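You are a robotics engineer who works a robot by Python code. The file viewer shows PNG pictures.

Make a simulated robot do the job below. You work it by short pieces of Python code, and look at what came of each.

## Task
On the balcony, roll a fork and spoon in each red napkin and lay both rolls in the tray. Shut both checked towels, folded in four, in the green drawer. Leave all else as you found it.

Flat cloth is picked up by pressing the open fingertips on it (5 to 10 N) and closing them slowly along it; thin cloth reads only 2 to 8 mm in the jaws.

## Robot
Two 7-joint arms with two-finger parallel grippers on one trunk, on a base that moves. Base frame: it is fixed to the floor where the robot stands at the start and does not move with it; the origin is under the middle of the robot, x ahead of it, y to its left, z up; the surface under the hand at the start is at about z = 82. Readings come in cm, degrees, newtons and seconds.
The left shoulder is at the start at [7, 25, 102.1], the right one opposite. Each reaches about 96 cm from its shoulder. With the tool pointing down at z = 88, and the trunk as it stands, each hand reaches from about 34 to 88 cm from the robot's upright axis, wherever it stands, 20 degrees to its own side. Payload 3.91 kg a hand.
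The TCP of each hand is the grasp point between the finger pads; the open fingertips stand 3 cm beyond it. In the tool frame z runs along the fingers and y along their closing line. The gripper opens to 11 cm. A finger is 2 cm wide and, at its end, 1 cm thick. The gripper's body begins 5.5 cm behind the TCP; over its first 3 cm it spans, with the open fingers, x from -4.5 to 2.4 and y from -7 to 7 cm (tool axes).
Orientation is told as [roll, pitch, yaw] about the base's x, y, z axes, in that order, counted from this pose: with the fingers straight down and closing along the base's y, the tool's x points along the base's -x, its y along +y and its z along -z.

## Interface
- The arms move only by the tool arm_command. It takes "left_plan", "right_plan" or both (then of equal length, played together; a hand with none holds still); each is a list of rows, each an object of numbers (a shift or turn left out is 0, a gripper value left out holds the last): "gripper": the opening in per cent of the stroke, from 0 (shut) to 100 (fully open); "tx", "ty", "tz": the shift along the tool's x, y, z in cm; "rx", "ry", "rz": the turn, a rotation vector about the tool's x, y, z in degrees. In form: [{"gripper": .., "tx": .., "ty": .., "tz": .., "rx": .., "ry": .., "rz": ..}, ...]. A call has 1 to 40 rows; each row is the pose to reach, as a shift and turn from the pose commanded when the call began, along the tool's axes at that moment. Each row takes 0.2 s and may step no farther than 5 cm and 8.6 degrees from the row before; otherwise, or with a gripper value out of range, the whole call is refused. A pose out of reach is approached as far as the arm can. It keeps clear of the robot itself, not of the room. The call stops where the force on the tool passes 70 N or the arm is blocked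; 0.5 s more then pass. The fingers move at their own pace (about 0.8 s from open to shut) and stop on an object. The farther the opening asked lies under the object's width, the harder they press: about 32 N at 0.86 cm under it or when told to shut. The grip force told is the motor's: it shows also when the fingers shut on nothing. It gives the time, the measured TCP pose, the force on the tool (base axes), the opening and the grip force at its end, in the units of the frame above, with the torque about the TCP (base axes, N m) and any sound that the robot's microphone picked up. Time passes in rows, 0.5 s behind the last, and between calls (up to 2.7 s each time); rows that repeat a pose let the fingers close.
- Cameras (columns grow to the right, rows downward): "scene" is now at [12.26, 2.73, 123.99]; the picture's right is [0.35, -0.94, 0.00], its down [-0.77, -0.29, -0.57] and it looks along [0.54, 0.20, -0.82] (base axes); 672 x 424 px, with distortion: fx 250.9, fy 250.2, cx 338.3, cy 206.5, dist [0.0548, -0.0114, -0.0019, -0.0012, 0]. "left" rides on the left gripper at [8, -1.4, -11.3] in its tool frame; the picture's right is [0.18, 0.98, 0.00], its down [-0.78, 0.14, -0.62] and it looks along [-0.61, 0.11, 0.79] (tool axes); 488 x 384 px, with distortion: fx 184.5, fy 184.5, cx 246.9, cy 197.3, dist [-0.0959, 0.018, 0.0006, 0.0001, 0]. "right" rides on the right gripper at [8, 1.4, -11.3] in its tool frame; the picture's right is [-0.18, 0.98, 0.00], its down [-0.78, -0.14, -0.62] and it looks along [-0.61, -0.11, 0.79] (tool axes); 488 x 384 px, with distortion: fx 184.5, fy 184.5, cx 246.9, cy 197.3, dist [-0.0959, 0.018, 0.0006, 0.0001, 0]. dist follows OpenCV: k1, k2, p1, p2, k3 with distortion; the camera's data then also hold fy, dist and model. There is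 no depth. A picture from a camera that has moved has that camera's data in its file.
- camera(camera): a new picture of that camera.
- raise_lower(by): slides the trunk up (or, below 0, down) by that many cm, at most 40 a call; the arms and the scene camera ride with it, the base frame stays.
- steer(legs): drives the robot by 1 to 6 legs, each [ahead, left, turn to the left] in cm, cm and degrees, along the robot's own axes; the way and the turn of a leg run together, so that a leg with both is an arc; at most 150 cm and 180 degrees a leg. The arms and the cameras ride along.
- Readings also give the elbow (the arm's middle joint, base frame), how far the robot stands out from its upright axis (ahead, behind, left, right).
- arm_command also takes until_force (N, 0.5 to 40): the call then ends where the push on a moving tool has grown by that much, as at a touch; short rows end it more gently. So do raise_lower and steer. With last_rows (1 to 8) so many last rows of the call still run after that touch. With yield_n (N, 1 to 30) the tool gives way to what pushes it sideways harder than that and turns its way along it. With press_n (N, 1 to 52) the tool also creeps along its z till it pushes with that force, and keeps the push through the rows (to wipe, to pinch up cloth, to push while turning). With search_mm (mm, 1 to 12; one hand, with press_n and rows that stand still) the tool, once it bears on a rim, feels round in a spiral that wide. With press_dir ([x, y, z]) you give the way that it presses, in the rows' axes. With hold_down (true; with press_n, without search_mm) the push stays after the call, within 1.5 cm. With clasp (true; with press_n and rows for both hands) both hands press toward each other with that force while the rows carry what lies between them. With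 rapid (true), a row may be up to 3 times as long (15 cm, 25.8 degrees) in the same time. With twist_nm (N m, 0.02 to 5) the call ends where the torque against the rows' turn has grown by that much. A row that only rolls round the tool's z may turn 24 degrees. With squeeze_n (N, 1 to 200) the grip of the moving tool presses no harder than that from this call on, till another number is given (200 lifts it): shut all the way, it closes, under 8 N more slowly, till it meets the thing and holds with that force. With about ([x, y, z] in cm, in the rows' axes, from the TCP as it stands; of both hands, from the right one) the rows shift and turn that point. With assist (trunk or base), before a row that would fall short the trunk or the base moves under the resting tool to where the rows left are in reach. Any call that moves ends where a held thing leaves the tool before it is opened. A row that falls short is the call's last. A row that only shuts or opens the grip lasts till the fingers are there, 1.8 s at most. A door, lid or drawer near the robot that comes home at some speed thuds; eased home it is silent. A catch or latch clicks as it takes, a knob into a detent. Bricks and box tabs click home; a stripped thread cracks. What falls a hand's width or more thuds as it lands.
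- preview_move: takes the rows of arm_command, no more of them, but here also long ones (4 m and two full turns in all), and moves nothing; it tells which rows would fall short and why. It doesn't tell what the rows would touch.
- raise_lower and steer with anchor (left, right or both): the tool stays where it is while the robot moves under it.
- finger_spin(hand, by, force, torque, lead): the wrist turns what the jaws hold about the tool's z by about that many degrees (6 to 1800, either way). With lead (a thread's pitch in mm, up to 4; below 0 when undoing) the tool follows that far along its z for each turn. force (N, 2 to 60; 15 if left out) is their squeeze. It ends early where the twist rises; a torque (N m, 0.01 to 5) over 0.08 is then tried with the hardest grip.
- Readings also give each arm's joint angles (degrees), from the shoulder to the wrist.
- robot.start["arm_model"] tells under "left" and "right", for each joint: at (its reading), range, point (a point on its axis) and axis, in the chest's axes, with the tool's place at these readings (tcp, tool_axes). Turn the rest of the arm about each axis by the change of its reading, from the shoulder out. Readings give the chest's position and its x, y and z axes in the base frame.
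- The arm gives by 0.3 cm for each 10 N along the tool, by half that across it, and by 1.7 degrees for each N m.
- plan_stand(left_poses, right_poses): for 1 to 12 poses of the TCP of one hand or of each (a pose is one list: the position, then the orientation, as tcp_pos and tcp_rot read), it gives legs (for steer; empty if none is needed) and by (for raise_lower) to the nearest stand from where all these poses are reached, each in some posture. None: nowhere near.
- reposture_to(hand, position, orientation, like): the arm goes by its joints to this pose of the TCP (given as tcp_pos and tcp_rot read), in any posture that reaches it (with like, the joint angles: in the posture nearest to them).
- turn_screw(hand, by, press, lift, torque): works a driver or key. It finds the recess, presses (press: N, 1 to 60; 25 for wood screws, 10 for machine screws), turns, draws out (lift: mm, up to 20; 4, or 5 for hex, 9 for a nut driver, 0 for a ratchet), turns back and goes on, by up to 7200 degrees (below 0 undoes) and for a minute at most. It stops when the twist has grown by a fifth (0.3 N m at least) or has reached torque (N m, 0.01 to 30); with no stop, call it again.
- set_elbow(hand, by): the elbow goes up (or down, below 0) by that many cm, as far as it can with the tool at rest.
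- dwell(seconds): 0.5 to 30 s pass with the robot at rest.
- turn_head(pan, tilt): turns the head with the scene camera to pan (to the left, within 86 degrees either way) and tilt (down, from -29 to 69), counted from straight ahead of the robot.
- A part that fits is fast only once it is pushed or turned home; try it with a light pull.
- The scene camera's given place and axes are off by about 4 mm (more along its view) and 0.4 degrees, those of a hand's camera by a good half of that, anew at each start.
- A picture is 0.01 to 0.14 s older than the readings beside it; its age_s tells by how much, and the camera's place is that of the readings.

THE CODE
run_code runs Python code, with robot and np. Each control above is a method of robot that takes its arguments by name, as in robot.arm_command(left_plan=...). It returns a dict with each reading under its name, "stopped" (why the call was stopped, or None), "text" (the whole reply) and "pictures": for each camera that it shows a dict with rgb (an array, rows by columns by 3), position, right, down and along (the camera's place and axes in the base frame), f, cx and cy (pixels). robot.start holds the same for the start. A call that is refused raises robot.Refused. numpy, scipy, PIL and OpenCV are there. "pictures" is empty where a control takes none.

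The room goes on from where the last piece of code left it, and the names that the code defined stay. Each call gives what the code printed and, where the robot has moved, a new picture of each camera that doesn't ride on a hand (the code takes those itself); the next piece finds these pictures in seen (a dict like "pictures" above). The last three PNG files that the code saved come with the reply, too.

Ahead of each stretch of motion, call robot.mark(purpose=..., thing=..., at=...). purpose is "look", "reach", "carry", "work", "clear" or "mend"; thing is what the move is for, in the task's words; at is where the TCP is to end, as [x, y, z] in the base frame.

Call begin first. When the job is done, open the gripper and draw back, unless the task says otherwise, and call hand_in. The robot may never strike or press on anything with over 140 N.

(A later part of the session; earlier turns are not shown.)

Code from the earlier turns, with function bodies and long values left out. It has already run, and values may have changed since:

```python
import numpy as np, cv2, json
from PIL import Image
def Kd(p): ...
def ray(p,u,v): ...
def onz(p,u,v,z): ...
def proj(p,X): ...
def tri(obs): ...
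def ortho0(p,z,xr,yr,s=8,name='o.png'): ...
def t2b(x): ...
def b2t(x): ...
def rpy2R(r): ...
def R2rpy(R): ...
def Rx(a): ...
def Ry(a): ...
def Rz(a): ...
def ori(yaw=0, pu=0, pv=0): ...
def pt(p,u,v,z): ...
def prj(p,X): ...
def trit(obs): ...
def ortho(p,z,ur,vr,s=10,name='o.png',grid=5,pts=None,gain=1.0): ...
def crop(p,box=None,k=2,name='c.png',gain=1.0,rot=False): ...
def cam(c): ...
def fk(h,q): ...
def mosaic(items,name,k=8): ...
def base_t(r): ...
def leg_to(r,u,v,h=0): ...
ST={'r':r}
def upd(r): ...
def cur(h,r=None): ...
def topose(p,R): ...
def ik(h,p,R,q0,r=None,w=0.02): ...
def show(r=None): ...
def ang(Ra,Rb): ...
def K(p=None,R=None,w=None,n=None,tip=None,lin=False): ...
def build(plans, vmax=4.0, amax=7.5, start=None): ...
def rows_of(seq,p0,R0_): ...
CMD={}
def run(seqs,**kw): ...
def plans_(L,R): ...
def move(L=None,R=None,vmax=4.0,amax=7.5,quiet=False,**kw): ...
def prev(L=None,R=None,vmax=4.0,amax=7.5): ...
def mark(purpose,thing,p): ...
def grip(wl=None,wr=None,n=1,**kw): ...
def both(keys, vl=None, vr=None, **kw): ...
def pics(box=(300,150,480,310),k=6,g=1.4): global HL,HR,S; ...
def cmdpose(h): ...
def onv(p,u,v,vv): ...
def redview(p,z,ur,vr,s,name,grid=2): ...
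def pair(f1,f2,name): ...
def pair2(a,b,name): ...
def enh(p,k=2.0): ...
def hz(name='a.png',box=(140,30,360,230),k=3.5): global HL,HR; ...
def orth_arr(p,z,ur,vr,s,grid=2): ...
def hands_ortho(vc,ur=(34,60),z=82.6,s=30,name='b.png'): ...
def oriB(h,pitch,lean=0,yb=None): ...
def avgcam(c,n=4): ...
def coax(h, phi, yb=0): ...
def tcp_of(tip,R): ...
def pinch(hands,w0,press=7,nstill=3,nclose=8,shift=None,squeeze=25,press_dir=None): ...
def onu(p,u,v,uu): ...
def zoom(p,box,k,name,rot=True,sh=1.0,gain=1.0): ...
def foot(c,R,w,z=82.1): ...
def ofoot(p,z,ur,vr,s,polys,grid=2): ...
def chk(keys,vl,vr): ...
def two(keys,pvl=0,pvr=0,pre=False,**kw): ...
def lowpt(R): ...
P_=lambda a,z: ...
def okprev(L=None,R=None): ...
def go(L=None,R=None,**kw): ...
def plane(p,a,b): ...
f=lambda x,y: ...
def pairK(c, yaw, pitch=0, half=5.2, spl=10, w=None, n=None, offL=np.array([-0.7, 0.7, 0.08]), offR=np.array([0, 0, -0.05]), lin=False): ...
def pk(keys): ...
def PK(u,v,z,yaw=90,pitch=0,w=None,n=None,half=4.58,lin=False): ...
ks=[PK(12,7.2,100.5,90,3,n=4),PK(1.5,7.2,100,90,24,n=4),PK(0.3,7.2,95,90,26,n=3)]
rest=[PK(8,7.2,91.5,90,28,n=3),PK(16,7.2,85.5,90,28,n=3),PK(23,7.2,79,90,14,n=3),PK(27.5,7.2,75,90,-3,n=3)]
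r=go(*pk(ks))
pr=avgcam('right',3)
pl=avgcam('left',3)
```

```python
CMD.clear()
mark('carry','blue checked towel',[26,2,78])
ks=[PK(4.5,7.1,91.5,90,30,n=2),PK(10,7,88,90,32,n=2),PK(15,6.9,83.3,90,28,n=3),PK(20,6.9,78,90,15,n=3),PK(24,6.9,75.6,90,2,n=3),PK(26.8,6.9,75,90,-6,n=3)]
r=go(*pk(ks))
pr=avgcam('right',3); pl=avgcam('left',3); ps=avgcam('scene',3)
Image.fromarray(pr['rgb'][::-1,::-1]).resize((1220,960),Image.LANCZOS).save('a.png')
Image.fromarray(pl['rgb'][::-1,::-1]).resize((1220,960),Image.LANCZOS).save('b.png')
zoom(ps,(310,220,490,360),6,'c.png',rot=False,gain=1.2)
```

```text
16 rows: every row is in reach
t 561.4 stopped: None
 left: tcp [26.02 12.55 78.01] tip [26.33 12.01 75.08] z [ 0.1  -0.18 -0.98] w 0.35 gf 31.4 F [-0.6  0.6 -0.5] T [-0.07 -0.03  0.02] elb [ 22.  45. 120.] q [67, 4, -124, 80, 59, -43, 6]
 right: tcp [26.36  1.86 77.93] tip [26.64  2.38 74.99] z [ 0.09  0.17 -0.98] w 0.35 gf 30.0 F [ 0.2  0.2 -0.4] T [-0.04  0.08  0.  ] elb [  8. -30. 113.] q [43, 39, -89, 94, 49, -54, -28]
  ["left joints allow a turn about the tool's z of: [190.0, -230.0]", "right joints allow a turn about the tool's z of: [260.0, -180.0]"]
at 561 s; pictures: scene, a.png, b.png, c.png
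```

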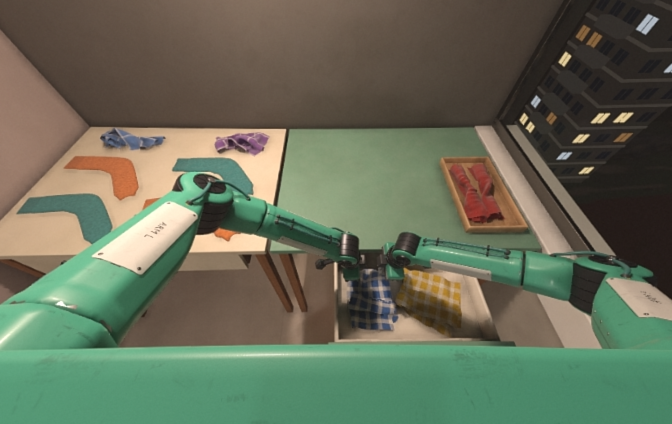

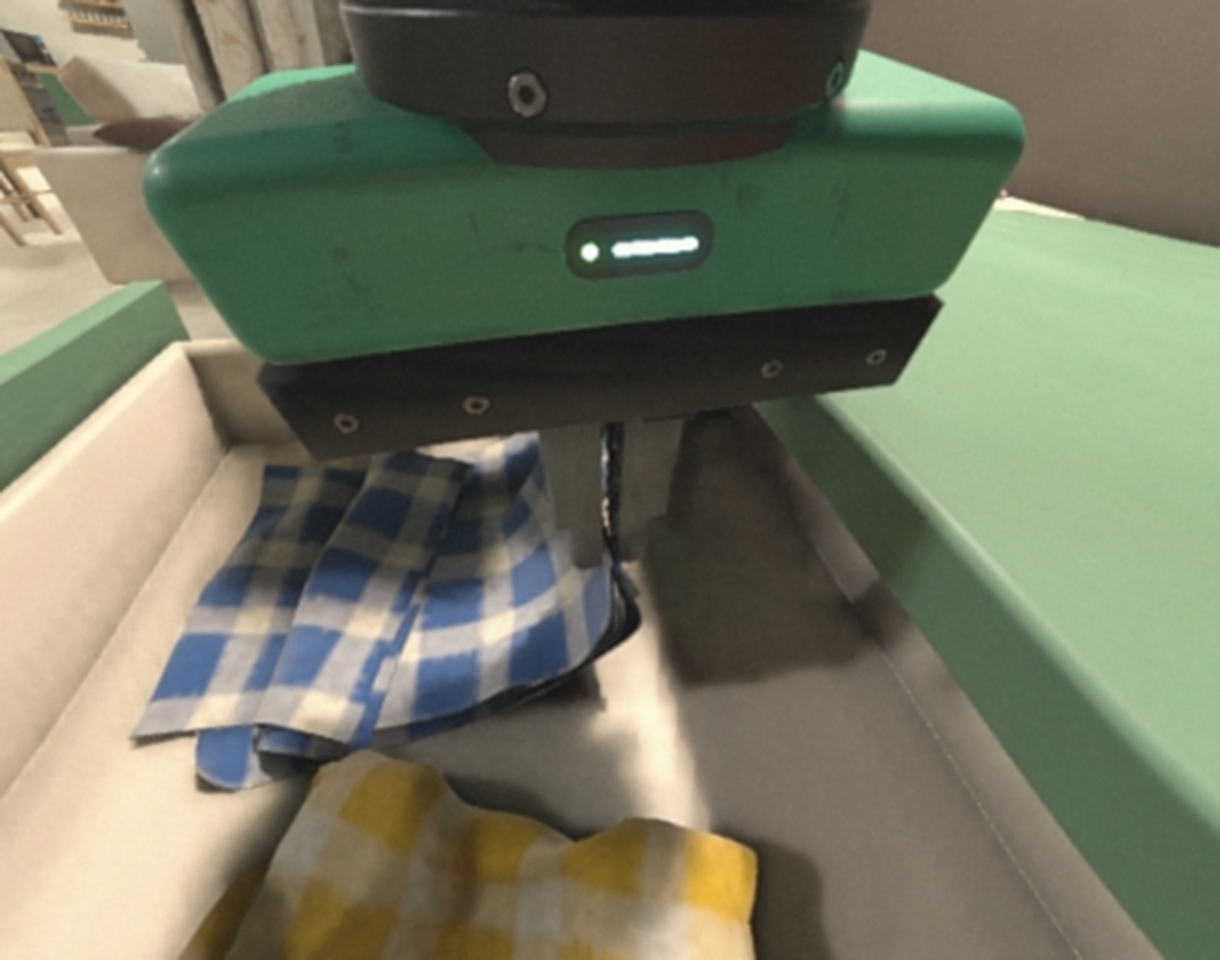

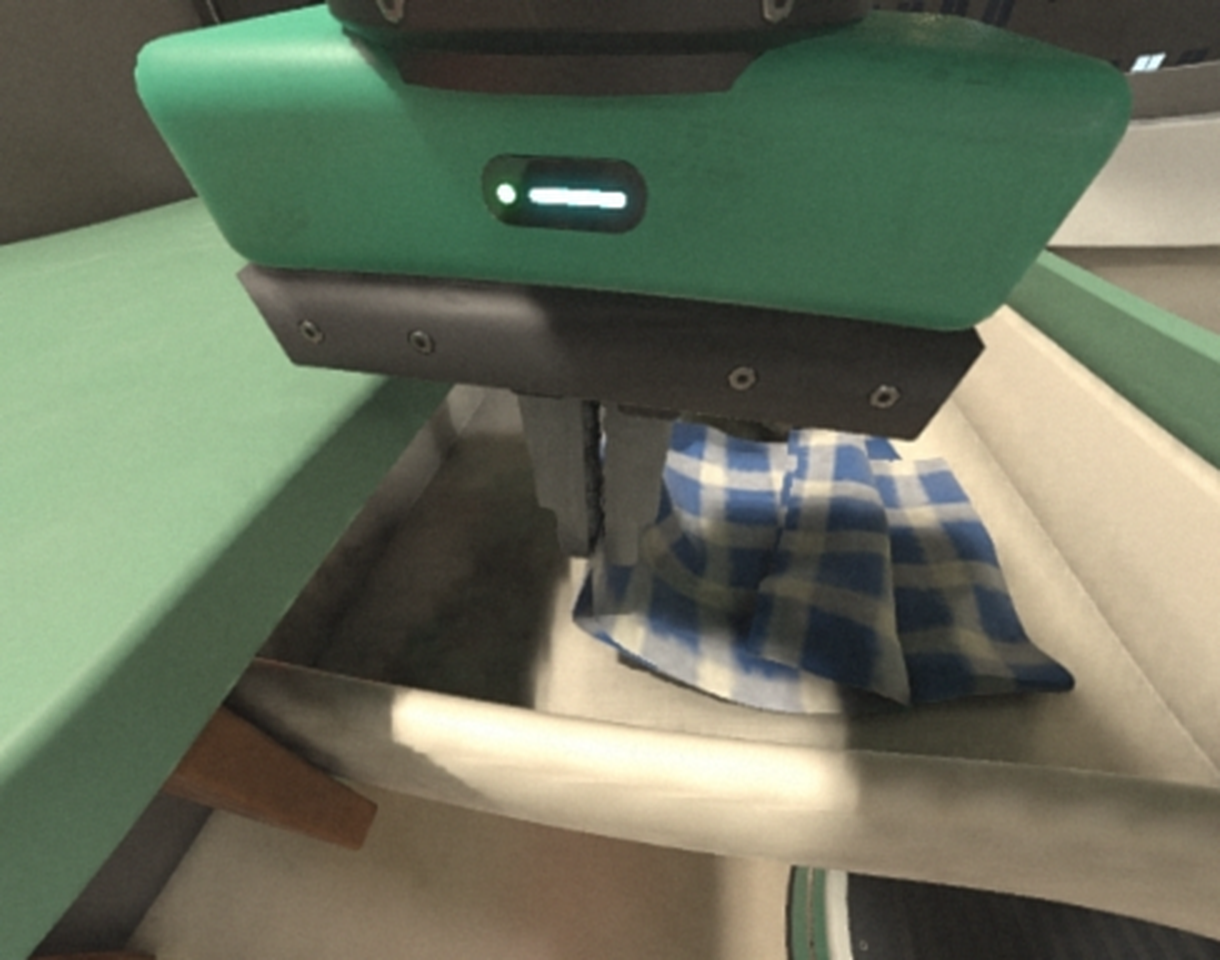

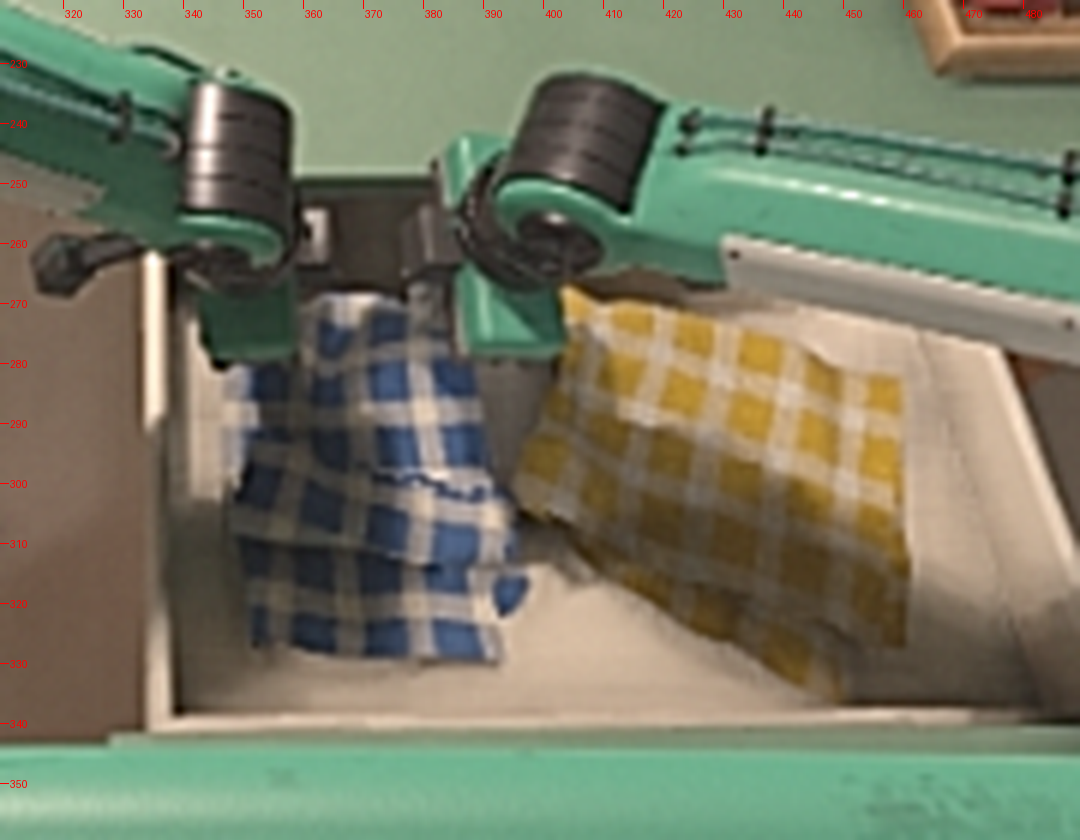

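```python
pr=avgcam('right',5); pl=avgcam('left',5)
zoom(pr,(300,50,450,210),6.5,'a.png',gain=1.4)
ortho(pr,70.0,(4,30),(-8,18),s=36,name='b.png',grid=2,gain=1.4)
ortho(pl,70.0,(4,30),(-8,18),s=36,name='c.png',grid=2,gain=1.4)
```

```text
at 561 s; pictures: a.png, b.png, c.png
```

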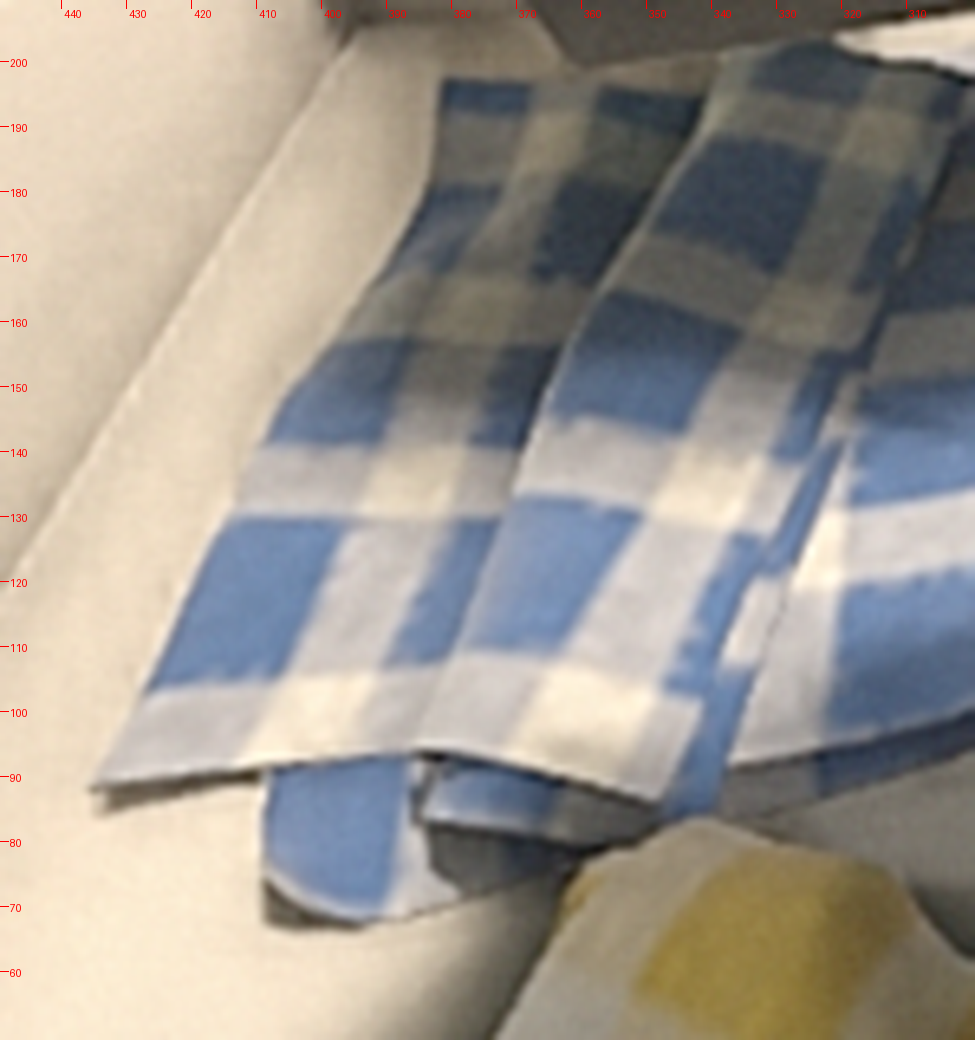

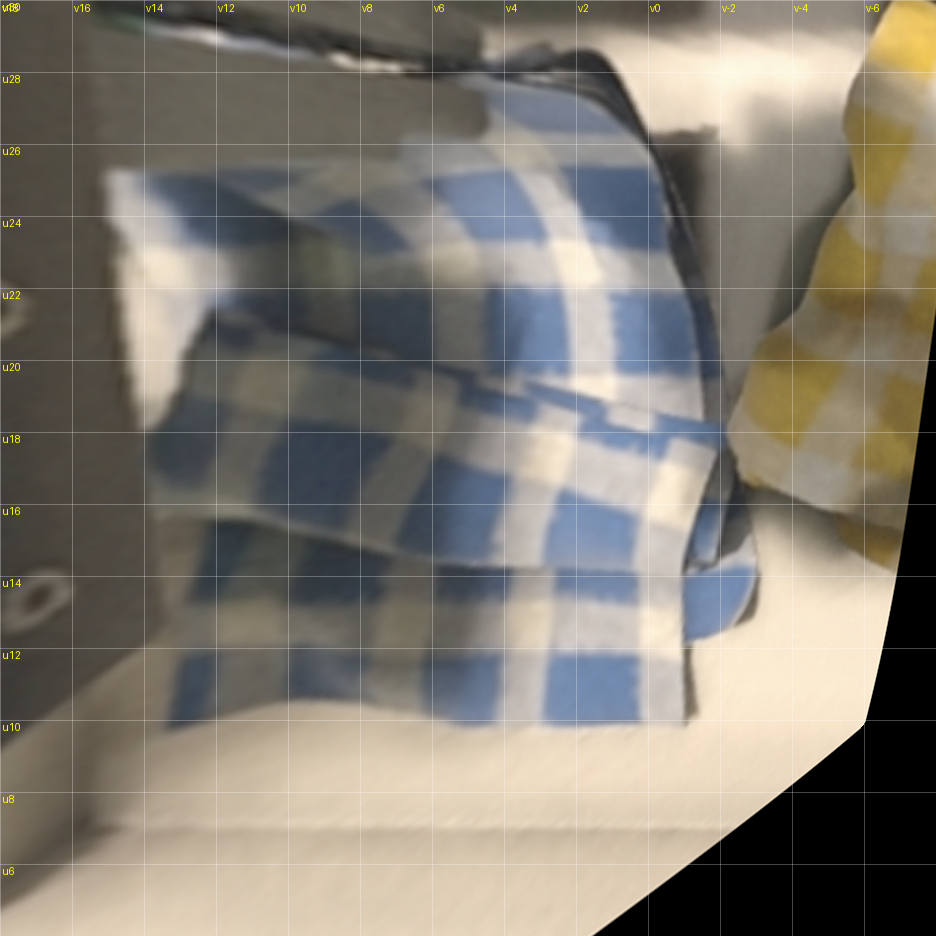

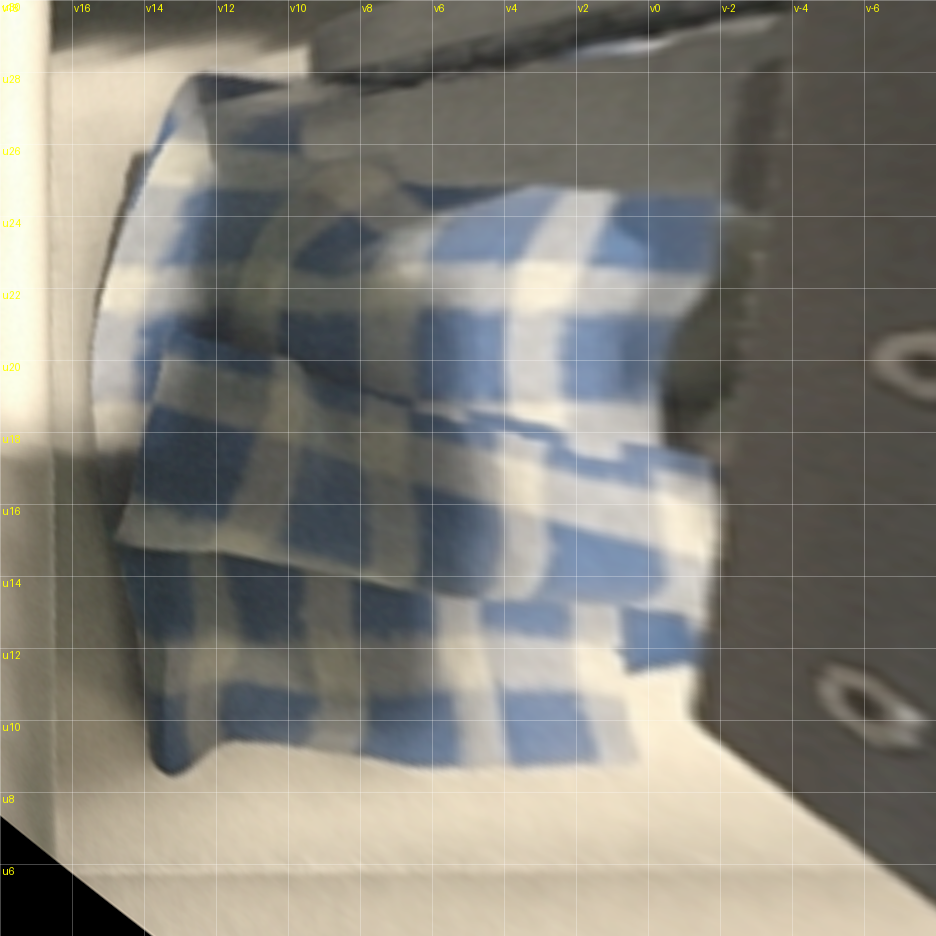

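```python
CMD.clear()
mark('mend','blue checked towel',[16,2,89])
ks=[PK(23,7,78.8,90,4,n=2),PK(18.5,7,83.3,90,14,n=3),PK(15,7,86.6,90,20,n=3)]
r=go(*pk(ks))
pr=avgcam('right',3); pl=avgcam('left',3); ps=avgcam('scene',3)
zoom(pr,(120,30,320,230),4.5,'a.png',gain=1.4); zoom(pl,(170,30,370,230),4.5,'b.png',gain=1.4)
zoom(ps,(310,220,490,360),6,'c.png',rot=False,gain=1.2)
```

```text
8 rows: every row is in reach
t 563.4 stopped: None
 left: tcp [15.42 12.74 89.35] tip [14.41 12.23 86.57] z [-0.34 -0.17 -0.93] w 0.35 gf 31.7 F [-0.4  0.1  0.4] T [ 0.04 -0.11  0.  ] elb [ 23.  49. 124.] q [73, 10, -117, 97, 90, -54, -3]
 right: tcp [15.92  1.91 89.29] tip [14.94  2.44 86.51] z [-0.33  0.18 -0.93] w 0.35 gf 29.8 F [ 0.3 -0.  -0.2] T [-0.01 -0.01  0.  ] elb [  7. -34. 117.] q [48, 46, -86, 111, 75, -74, -25]
  ["left joints allow a turn about the tool's z of: [160.0, -190.0]", "right joints allow a turn about the tool's z of: [200.0, -140.0]"]
at 564 s; pictures: scene, a.png, b.png, c.png
```

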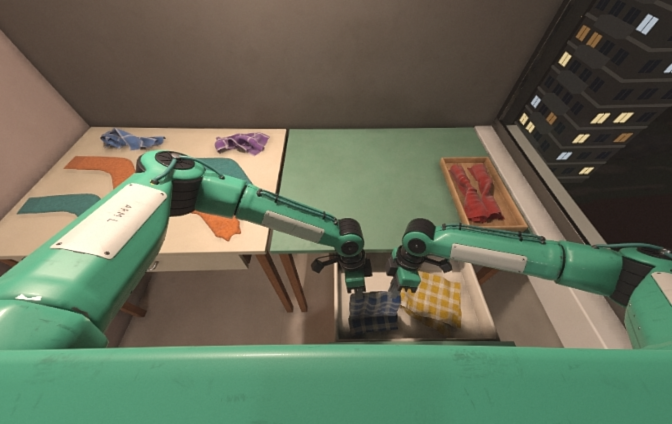

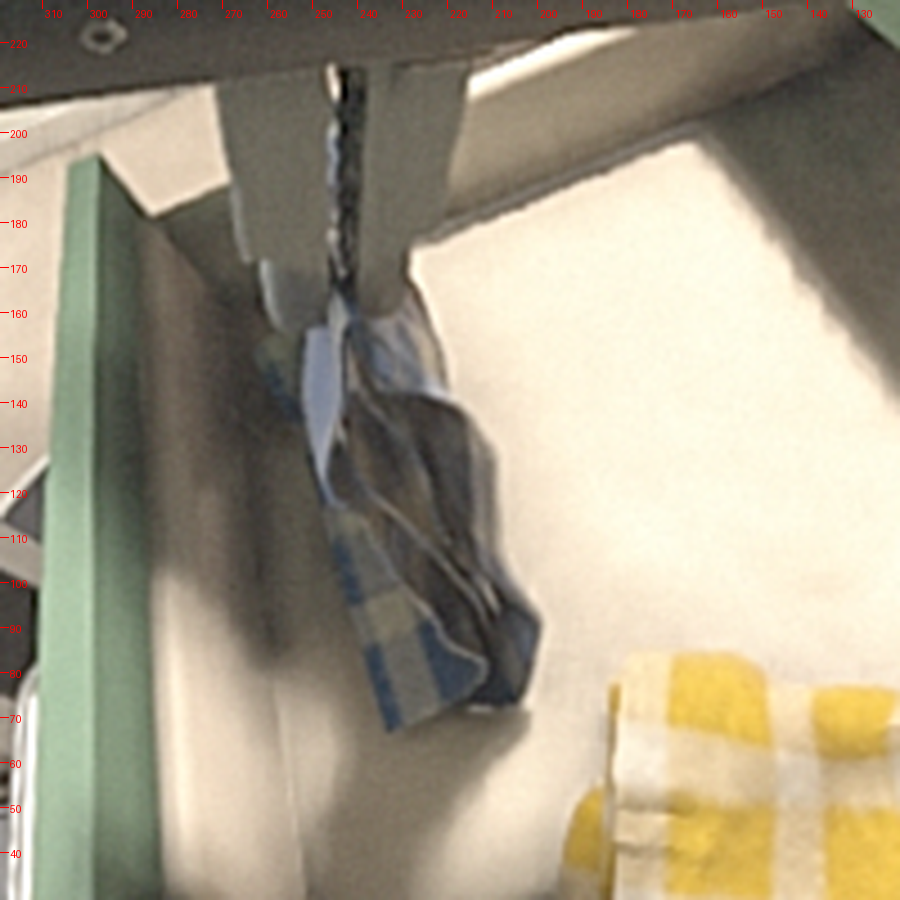

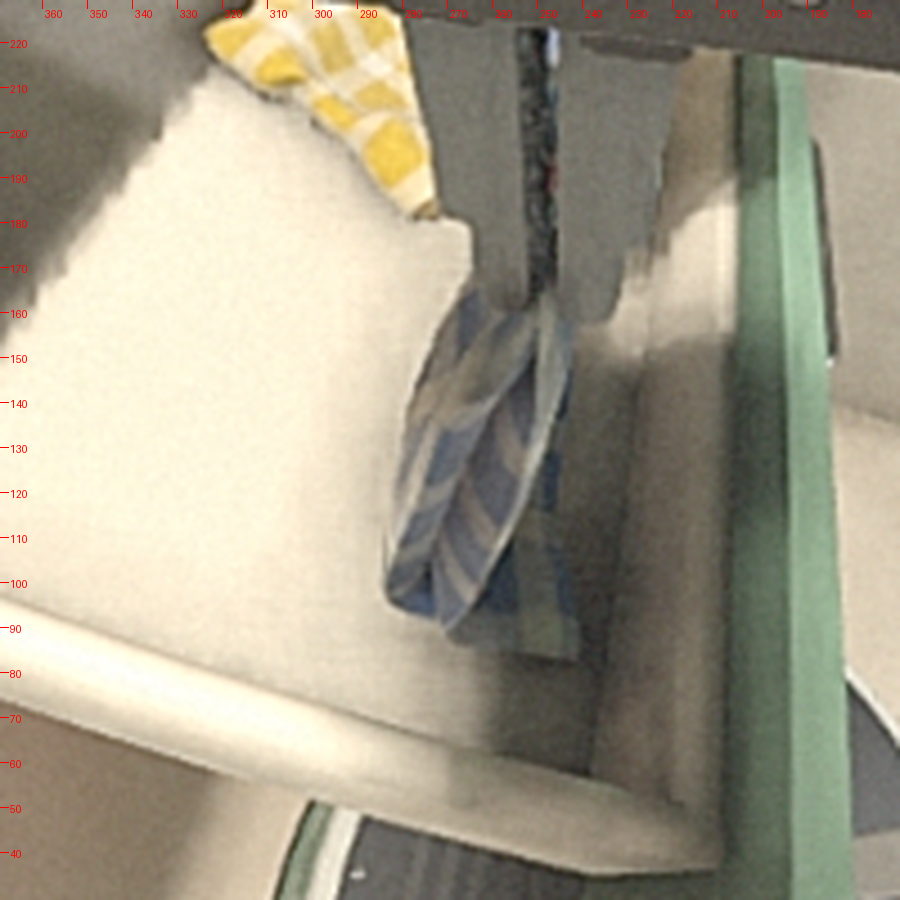

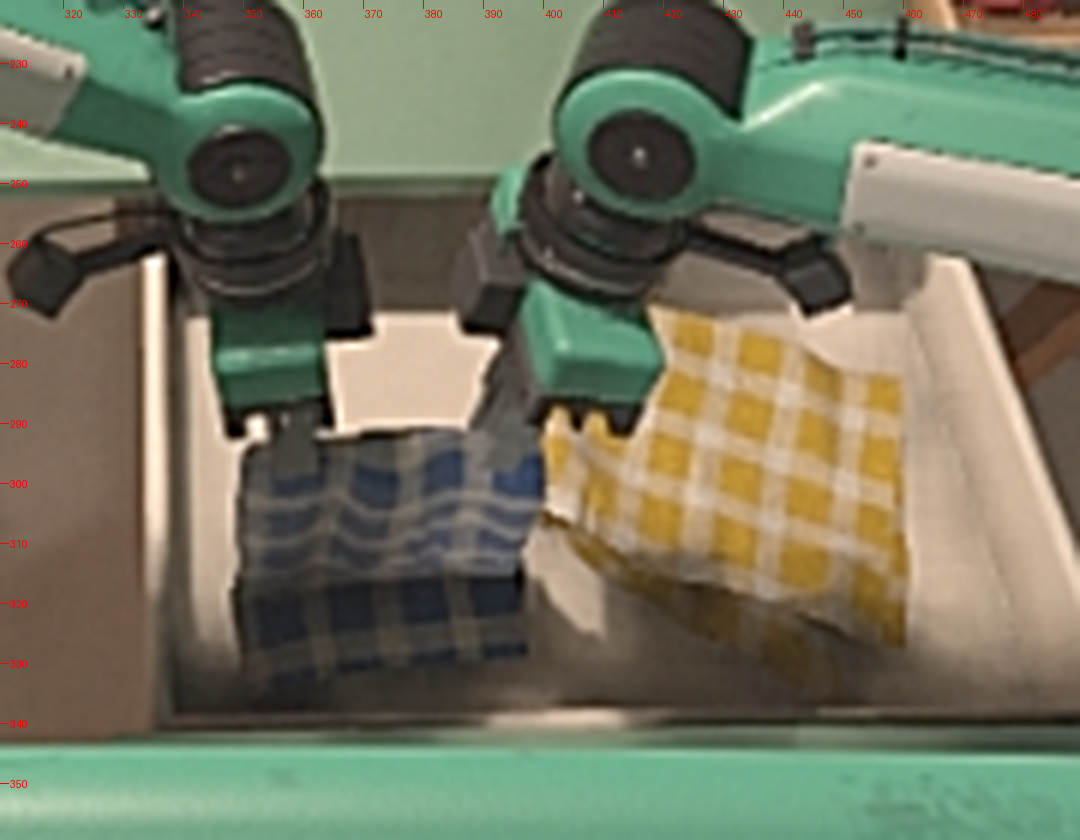

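```python
CMD.clear()
mark('carry','blue checked towel',[27,2,77.5])
ks=[PK(19,7,82.8,90,16,n=3),PK(23.3,7,78.3,90,5,n=3),PK(27.6,7,74.5,90,-11,n=4)]
r=go(*pk(ks))
pr=avgcam('right',4); pl=avgcam('left',4); ps=avgcam('scene',3)
zoom(pr,(220,50,460,220),5,'a.png',gain=1.4); zoom(pl,(30,70,270,230),5,'b.png',gain=1.4)
zoom(ps,(310,240,490,350),6,'c.png',rot=False,gain=1.2)
```

```text
10 rows: every row is in reach
t 566.5 stopped: None
 left: tcp [26.53 12.77 77.3 ] tip [27.09 12.25 74.4 ] z [ 0.19 -0.17 -0.97] w 0.35 gf 32.3 F [-0.1  0.5 -0.6] T [-0.06  0.01  0.01] elb [ 22.  45. 119.] q [66, 4, -126, 80, 51, -43, 12]
 right: tcp [27.1   1.94 77.41] tip [27.64  2.45 74.5 ] z [ 0.18  0.17 -0.97] w 0.35 gf 29.8 F [ 0.   0.  -0.5] T [-0.01  0.05  0.  ] elb [  7. -30. 113.] q [42, 39, -88, 94, 42, -52, -24]
  ["left joints allow a turn about the tool's z of: [200.0, -230.0]", "right joints allow a turn about the tool's z of: [260.0, -190.0]"]
at 567 s; pictures: scene, a.png, b.png, c.png
```

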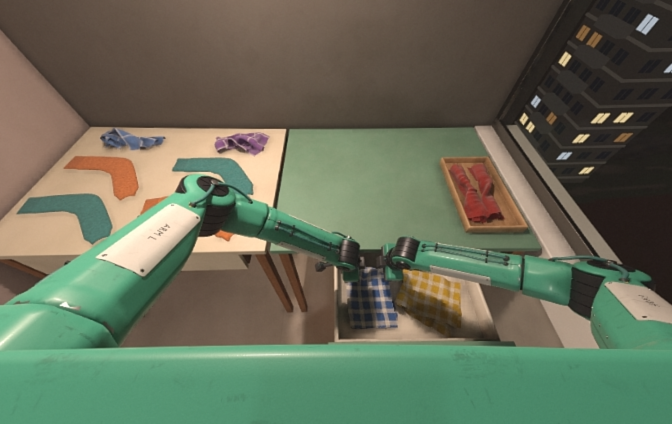

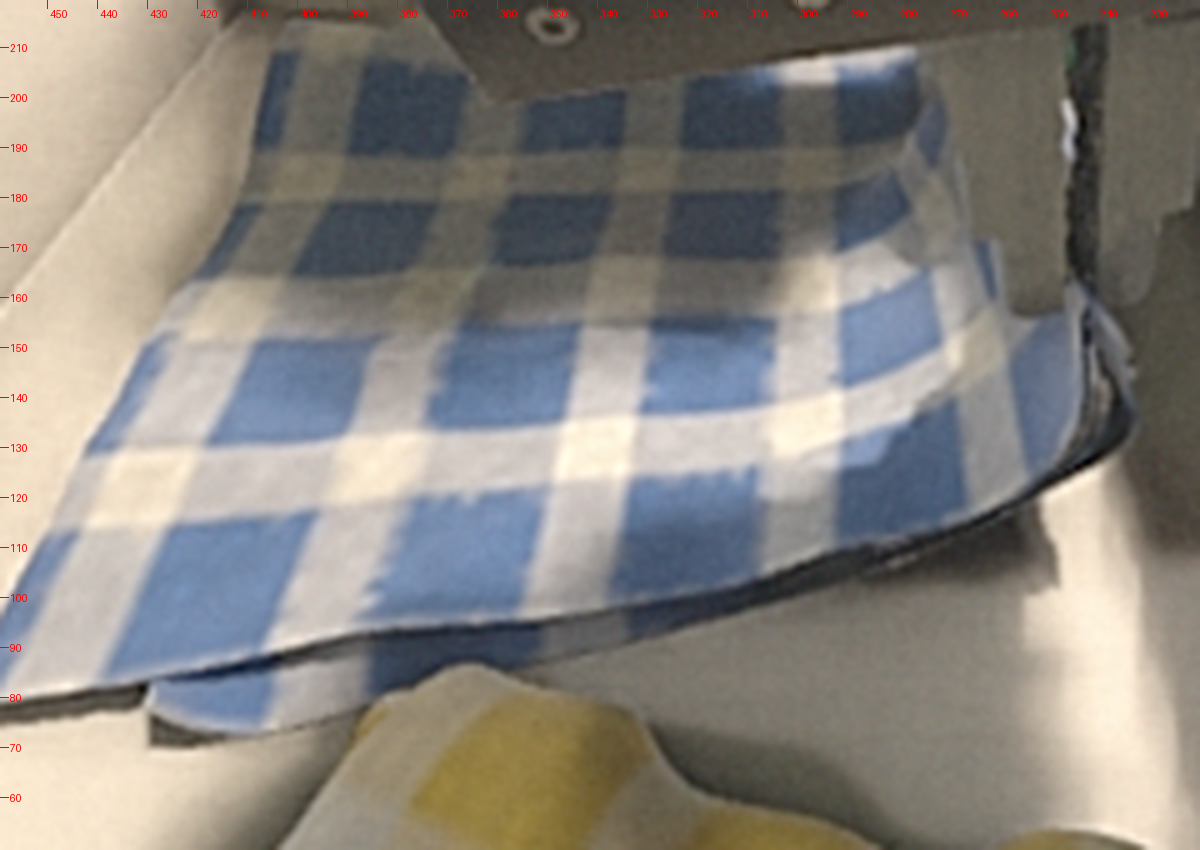

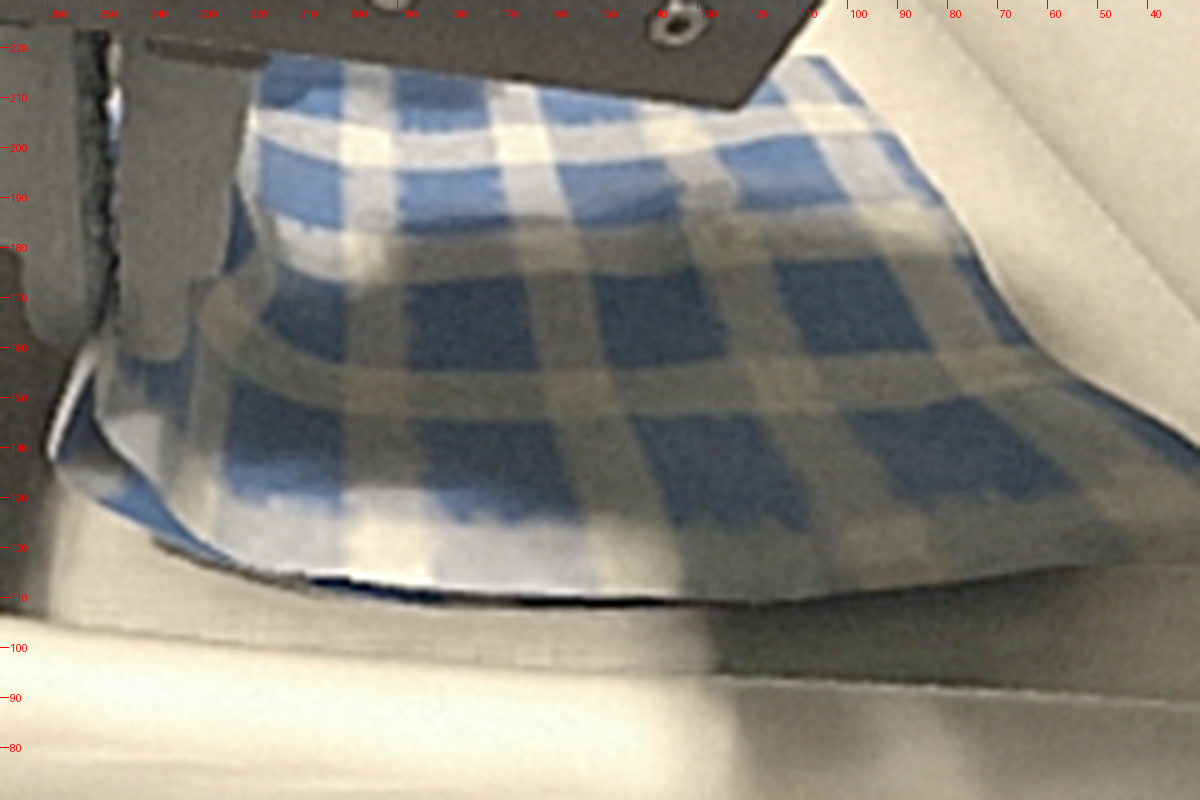

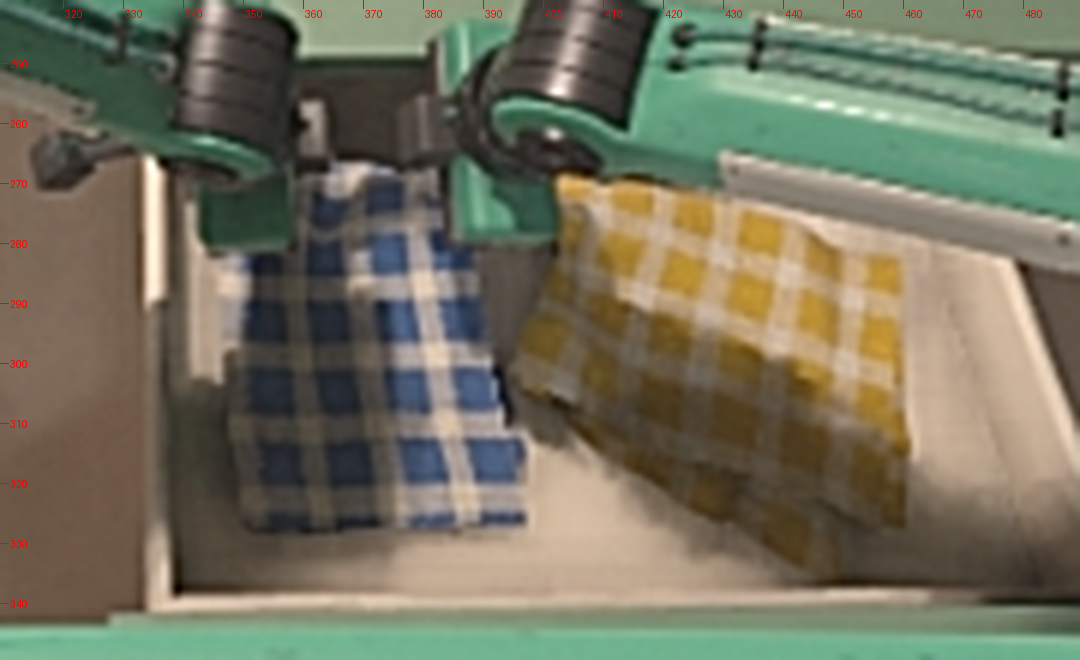

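```python
CMD.clear()
mark('clear','blue checked towel',[22,0,87])
ks=[PK(28.3,7,74.4,90,-12,w=2.2,n=4),PK(28.2,7,75.2,90,-12,w=2.4,n=2),PK(26.8,7,79.5,90,-12,n=2)]
L,R=pk(ks)
L.append(K(tip=[21,16,86],R=ori(-90,-12,8),n=3)); R.append(K(tip=[20,-2,85],R=ori(90,-20,-8),n=3))
r=go(L,R,squeeze_n=200)
pr=avgcam('right',4); pl=avgcam('left',4); ps=avgcam('scene',3)
ortho(pr,70.0,(4,36),(-10,18),s=32,name='a.png',grid=2,gain=1.3)
ortho(pl,70.0,(4,36),(-10,18),s=32,name='b.png',grid=2,gain=1.3)
zoom(ps,(310,240,490,350),6,'c.png',rot=False,gain=1.2)
```

```text
11 rows: every row is in reach
t 569.9 stopped: None
 left: tcp [20.31 16.53 88.91] tip [20.91 16.11 86.  ] z [ 0.2  -0.14 -0.97] w 2.48 gf 0.1 F [-0.3  0.6 -0.6] T [-0.07 -0.06 -0.01] elb [ 24.  50. 126.] q [76, 12, -124, 108, 46, -58, 24]
 right: tcp [18.85 -2.45 87.71] tip [19.87 -2.02 84.92] z [ 0.34  0.14 -0.93] w 2.24 gf 0.1 F [ 0.4  0.2 -0.2] T [-0.01  0.05 -0.01] elb [  1. -38. 118.] q [38, 56, -88, 122, 23, -60, -10]
  ["left joints allow a turn about the tool's z of: [220.0, -230.0]", "right joints allow a turn about the tool's z of: [270.0, -200.0]"]
at 570 s; pictures: scene, a.png, b.png, c.png
```

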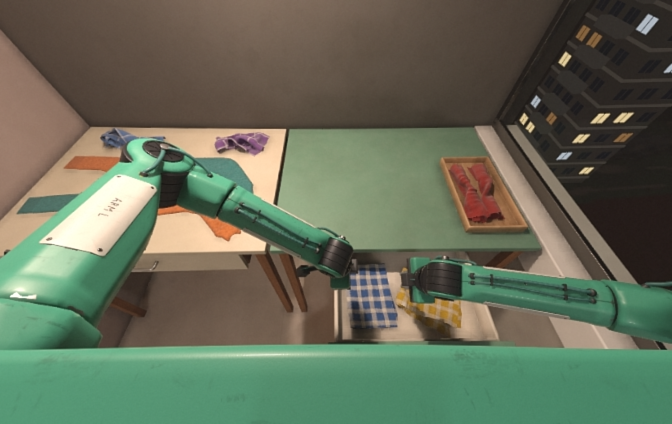

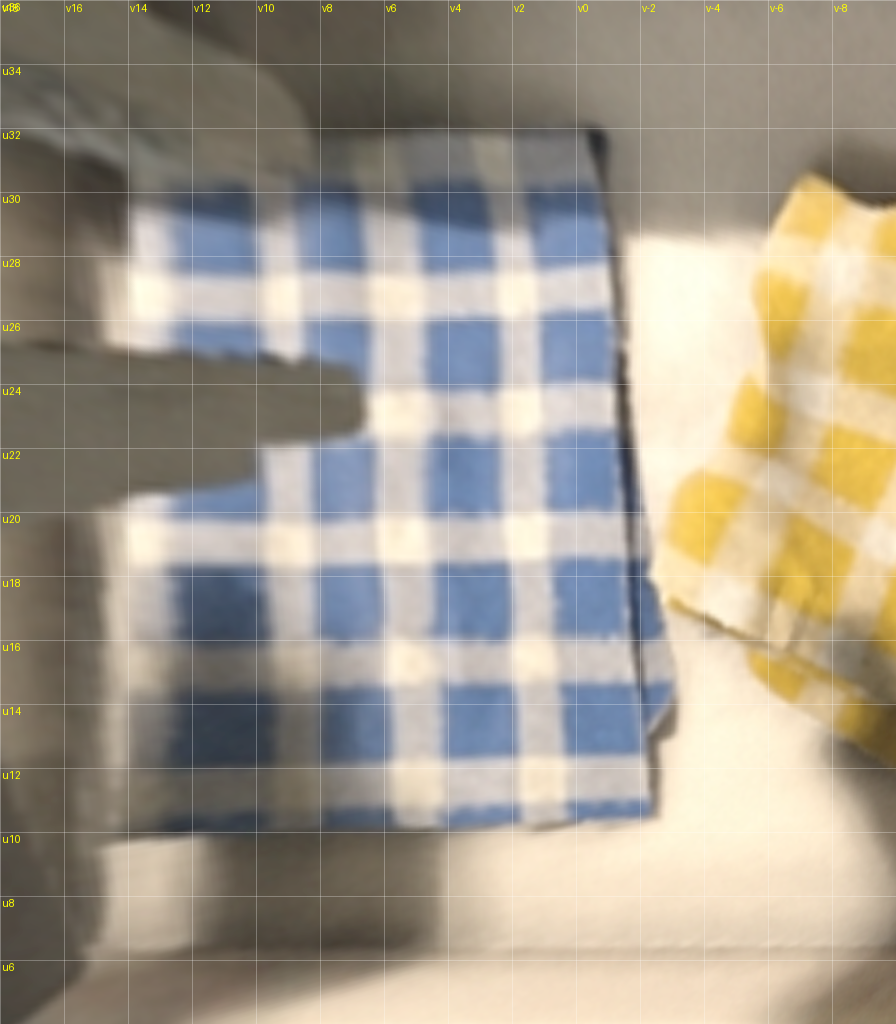

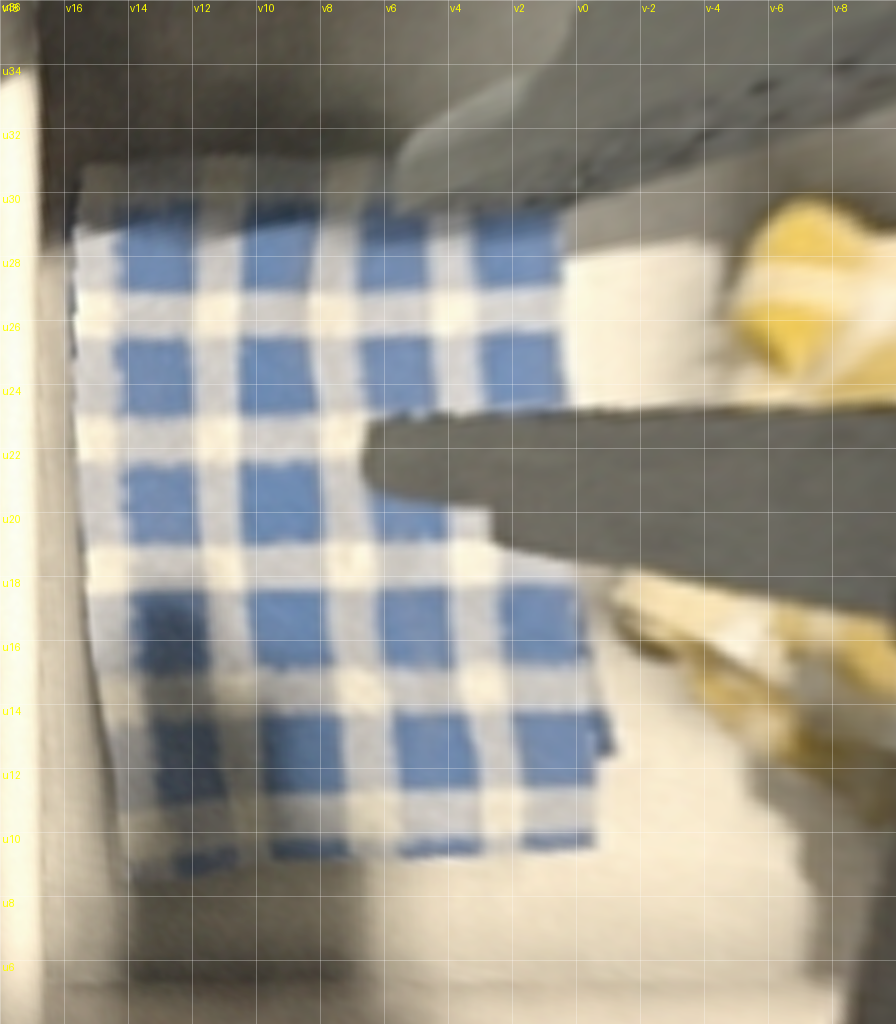

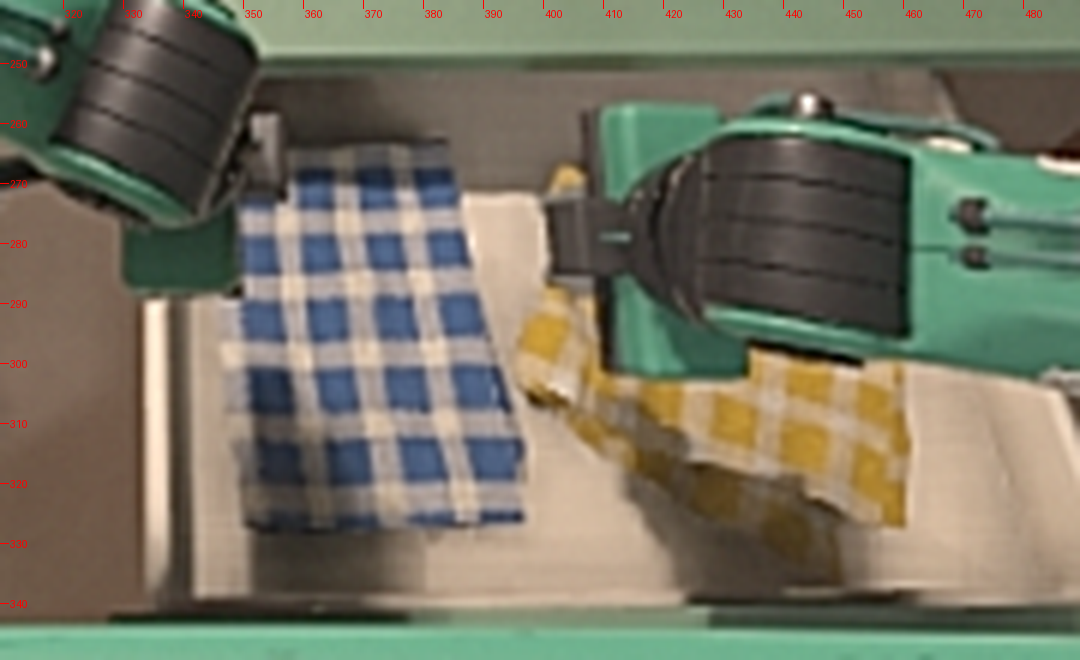

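```python
pr=avgcam('right',5); pl=avgcam('left',5)
Image.fromarray(pr['rgb'][::-1,::-1]).resize((1220,960),Image.LANCZOS).save('a.png')
zoom(pl,(140,110,300,240),7,'b.png',gain=1.0)
print(b2t(pl['position']),b2t(pr['position']))
```

```text
[16.88829912 26.10058721 98.46      ] [ 14.08629269 -12.0677984   96.58      ]
at 570 s; pictures: a.png, b.png
```

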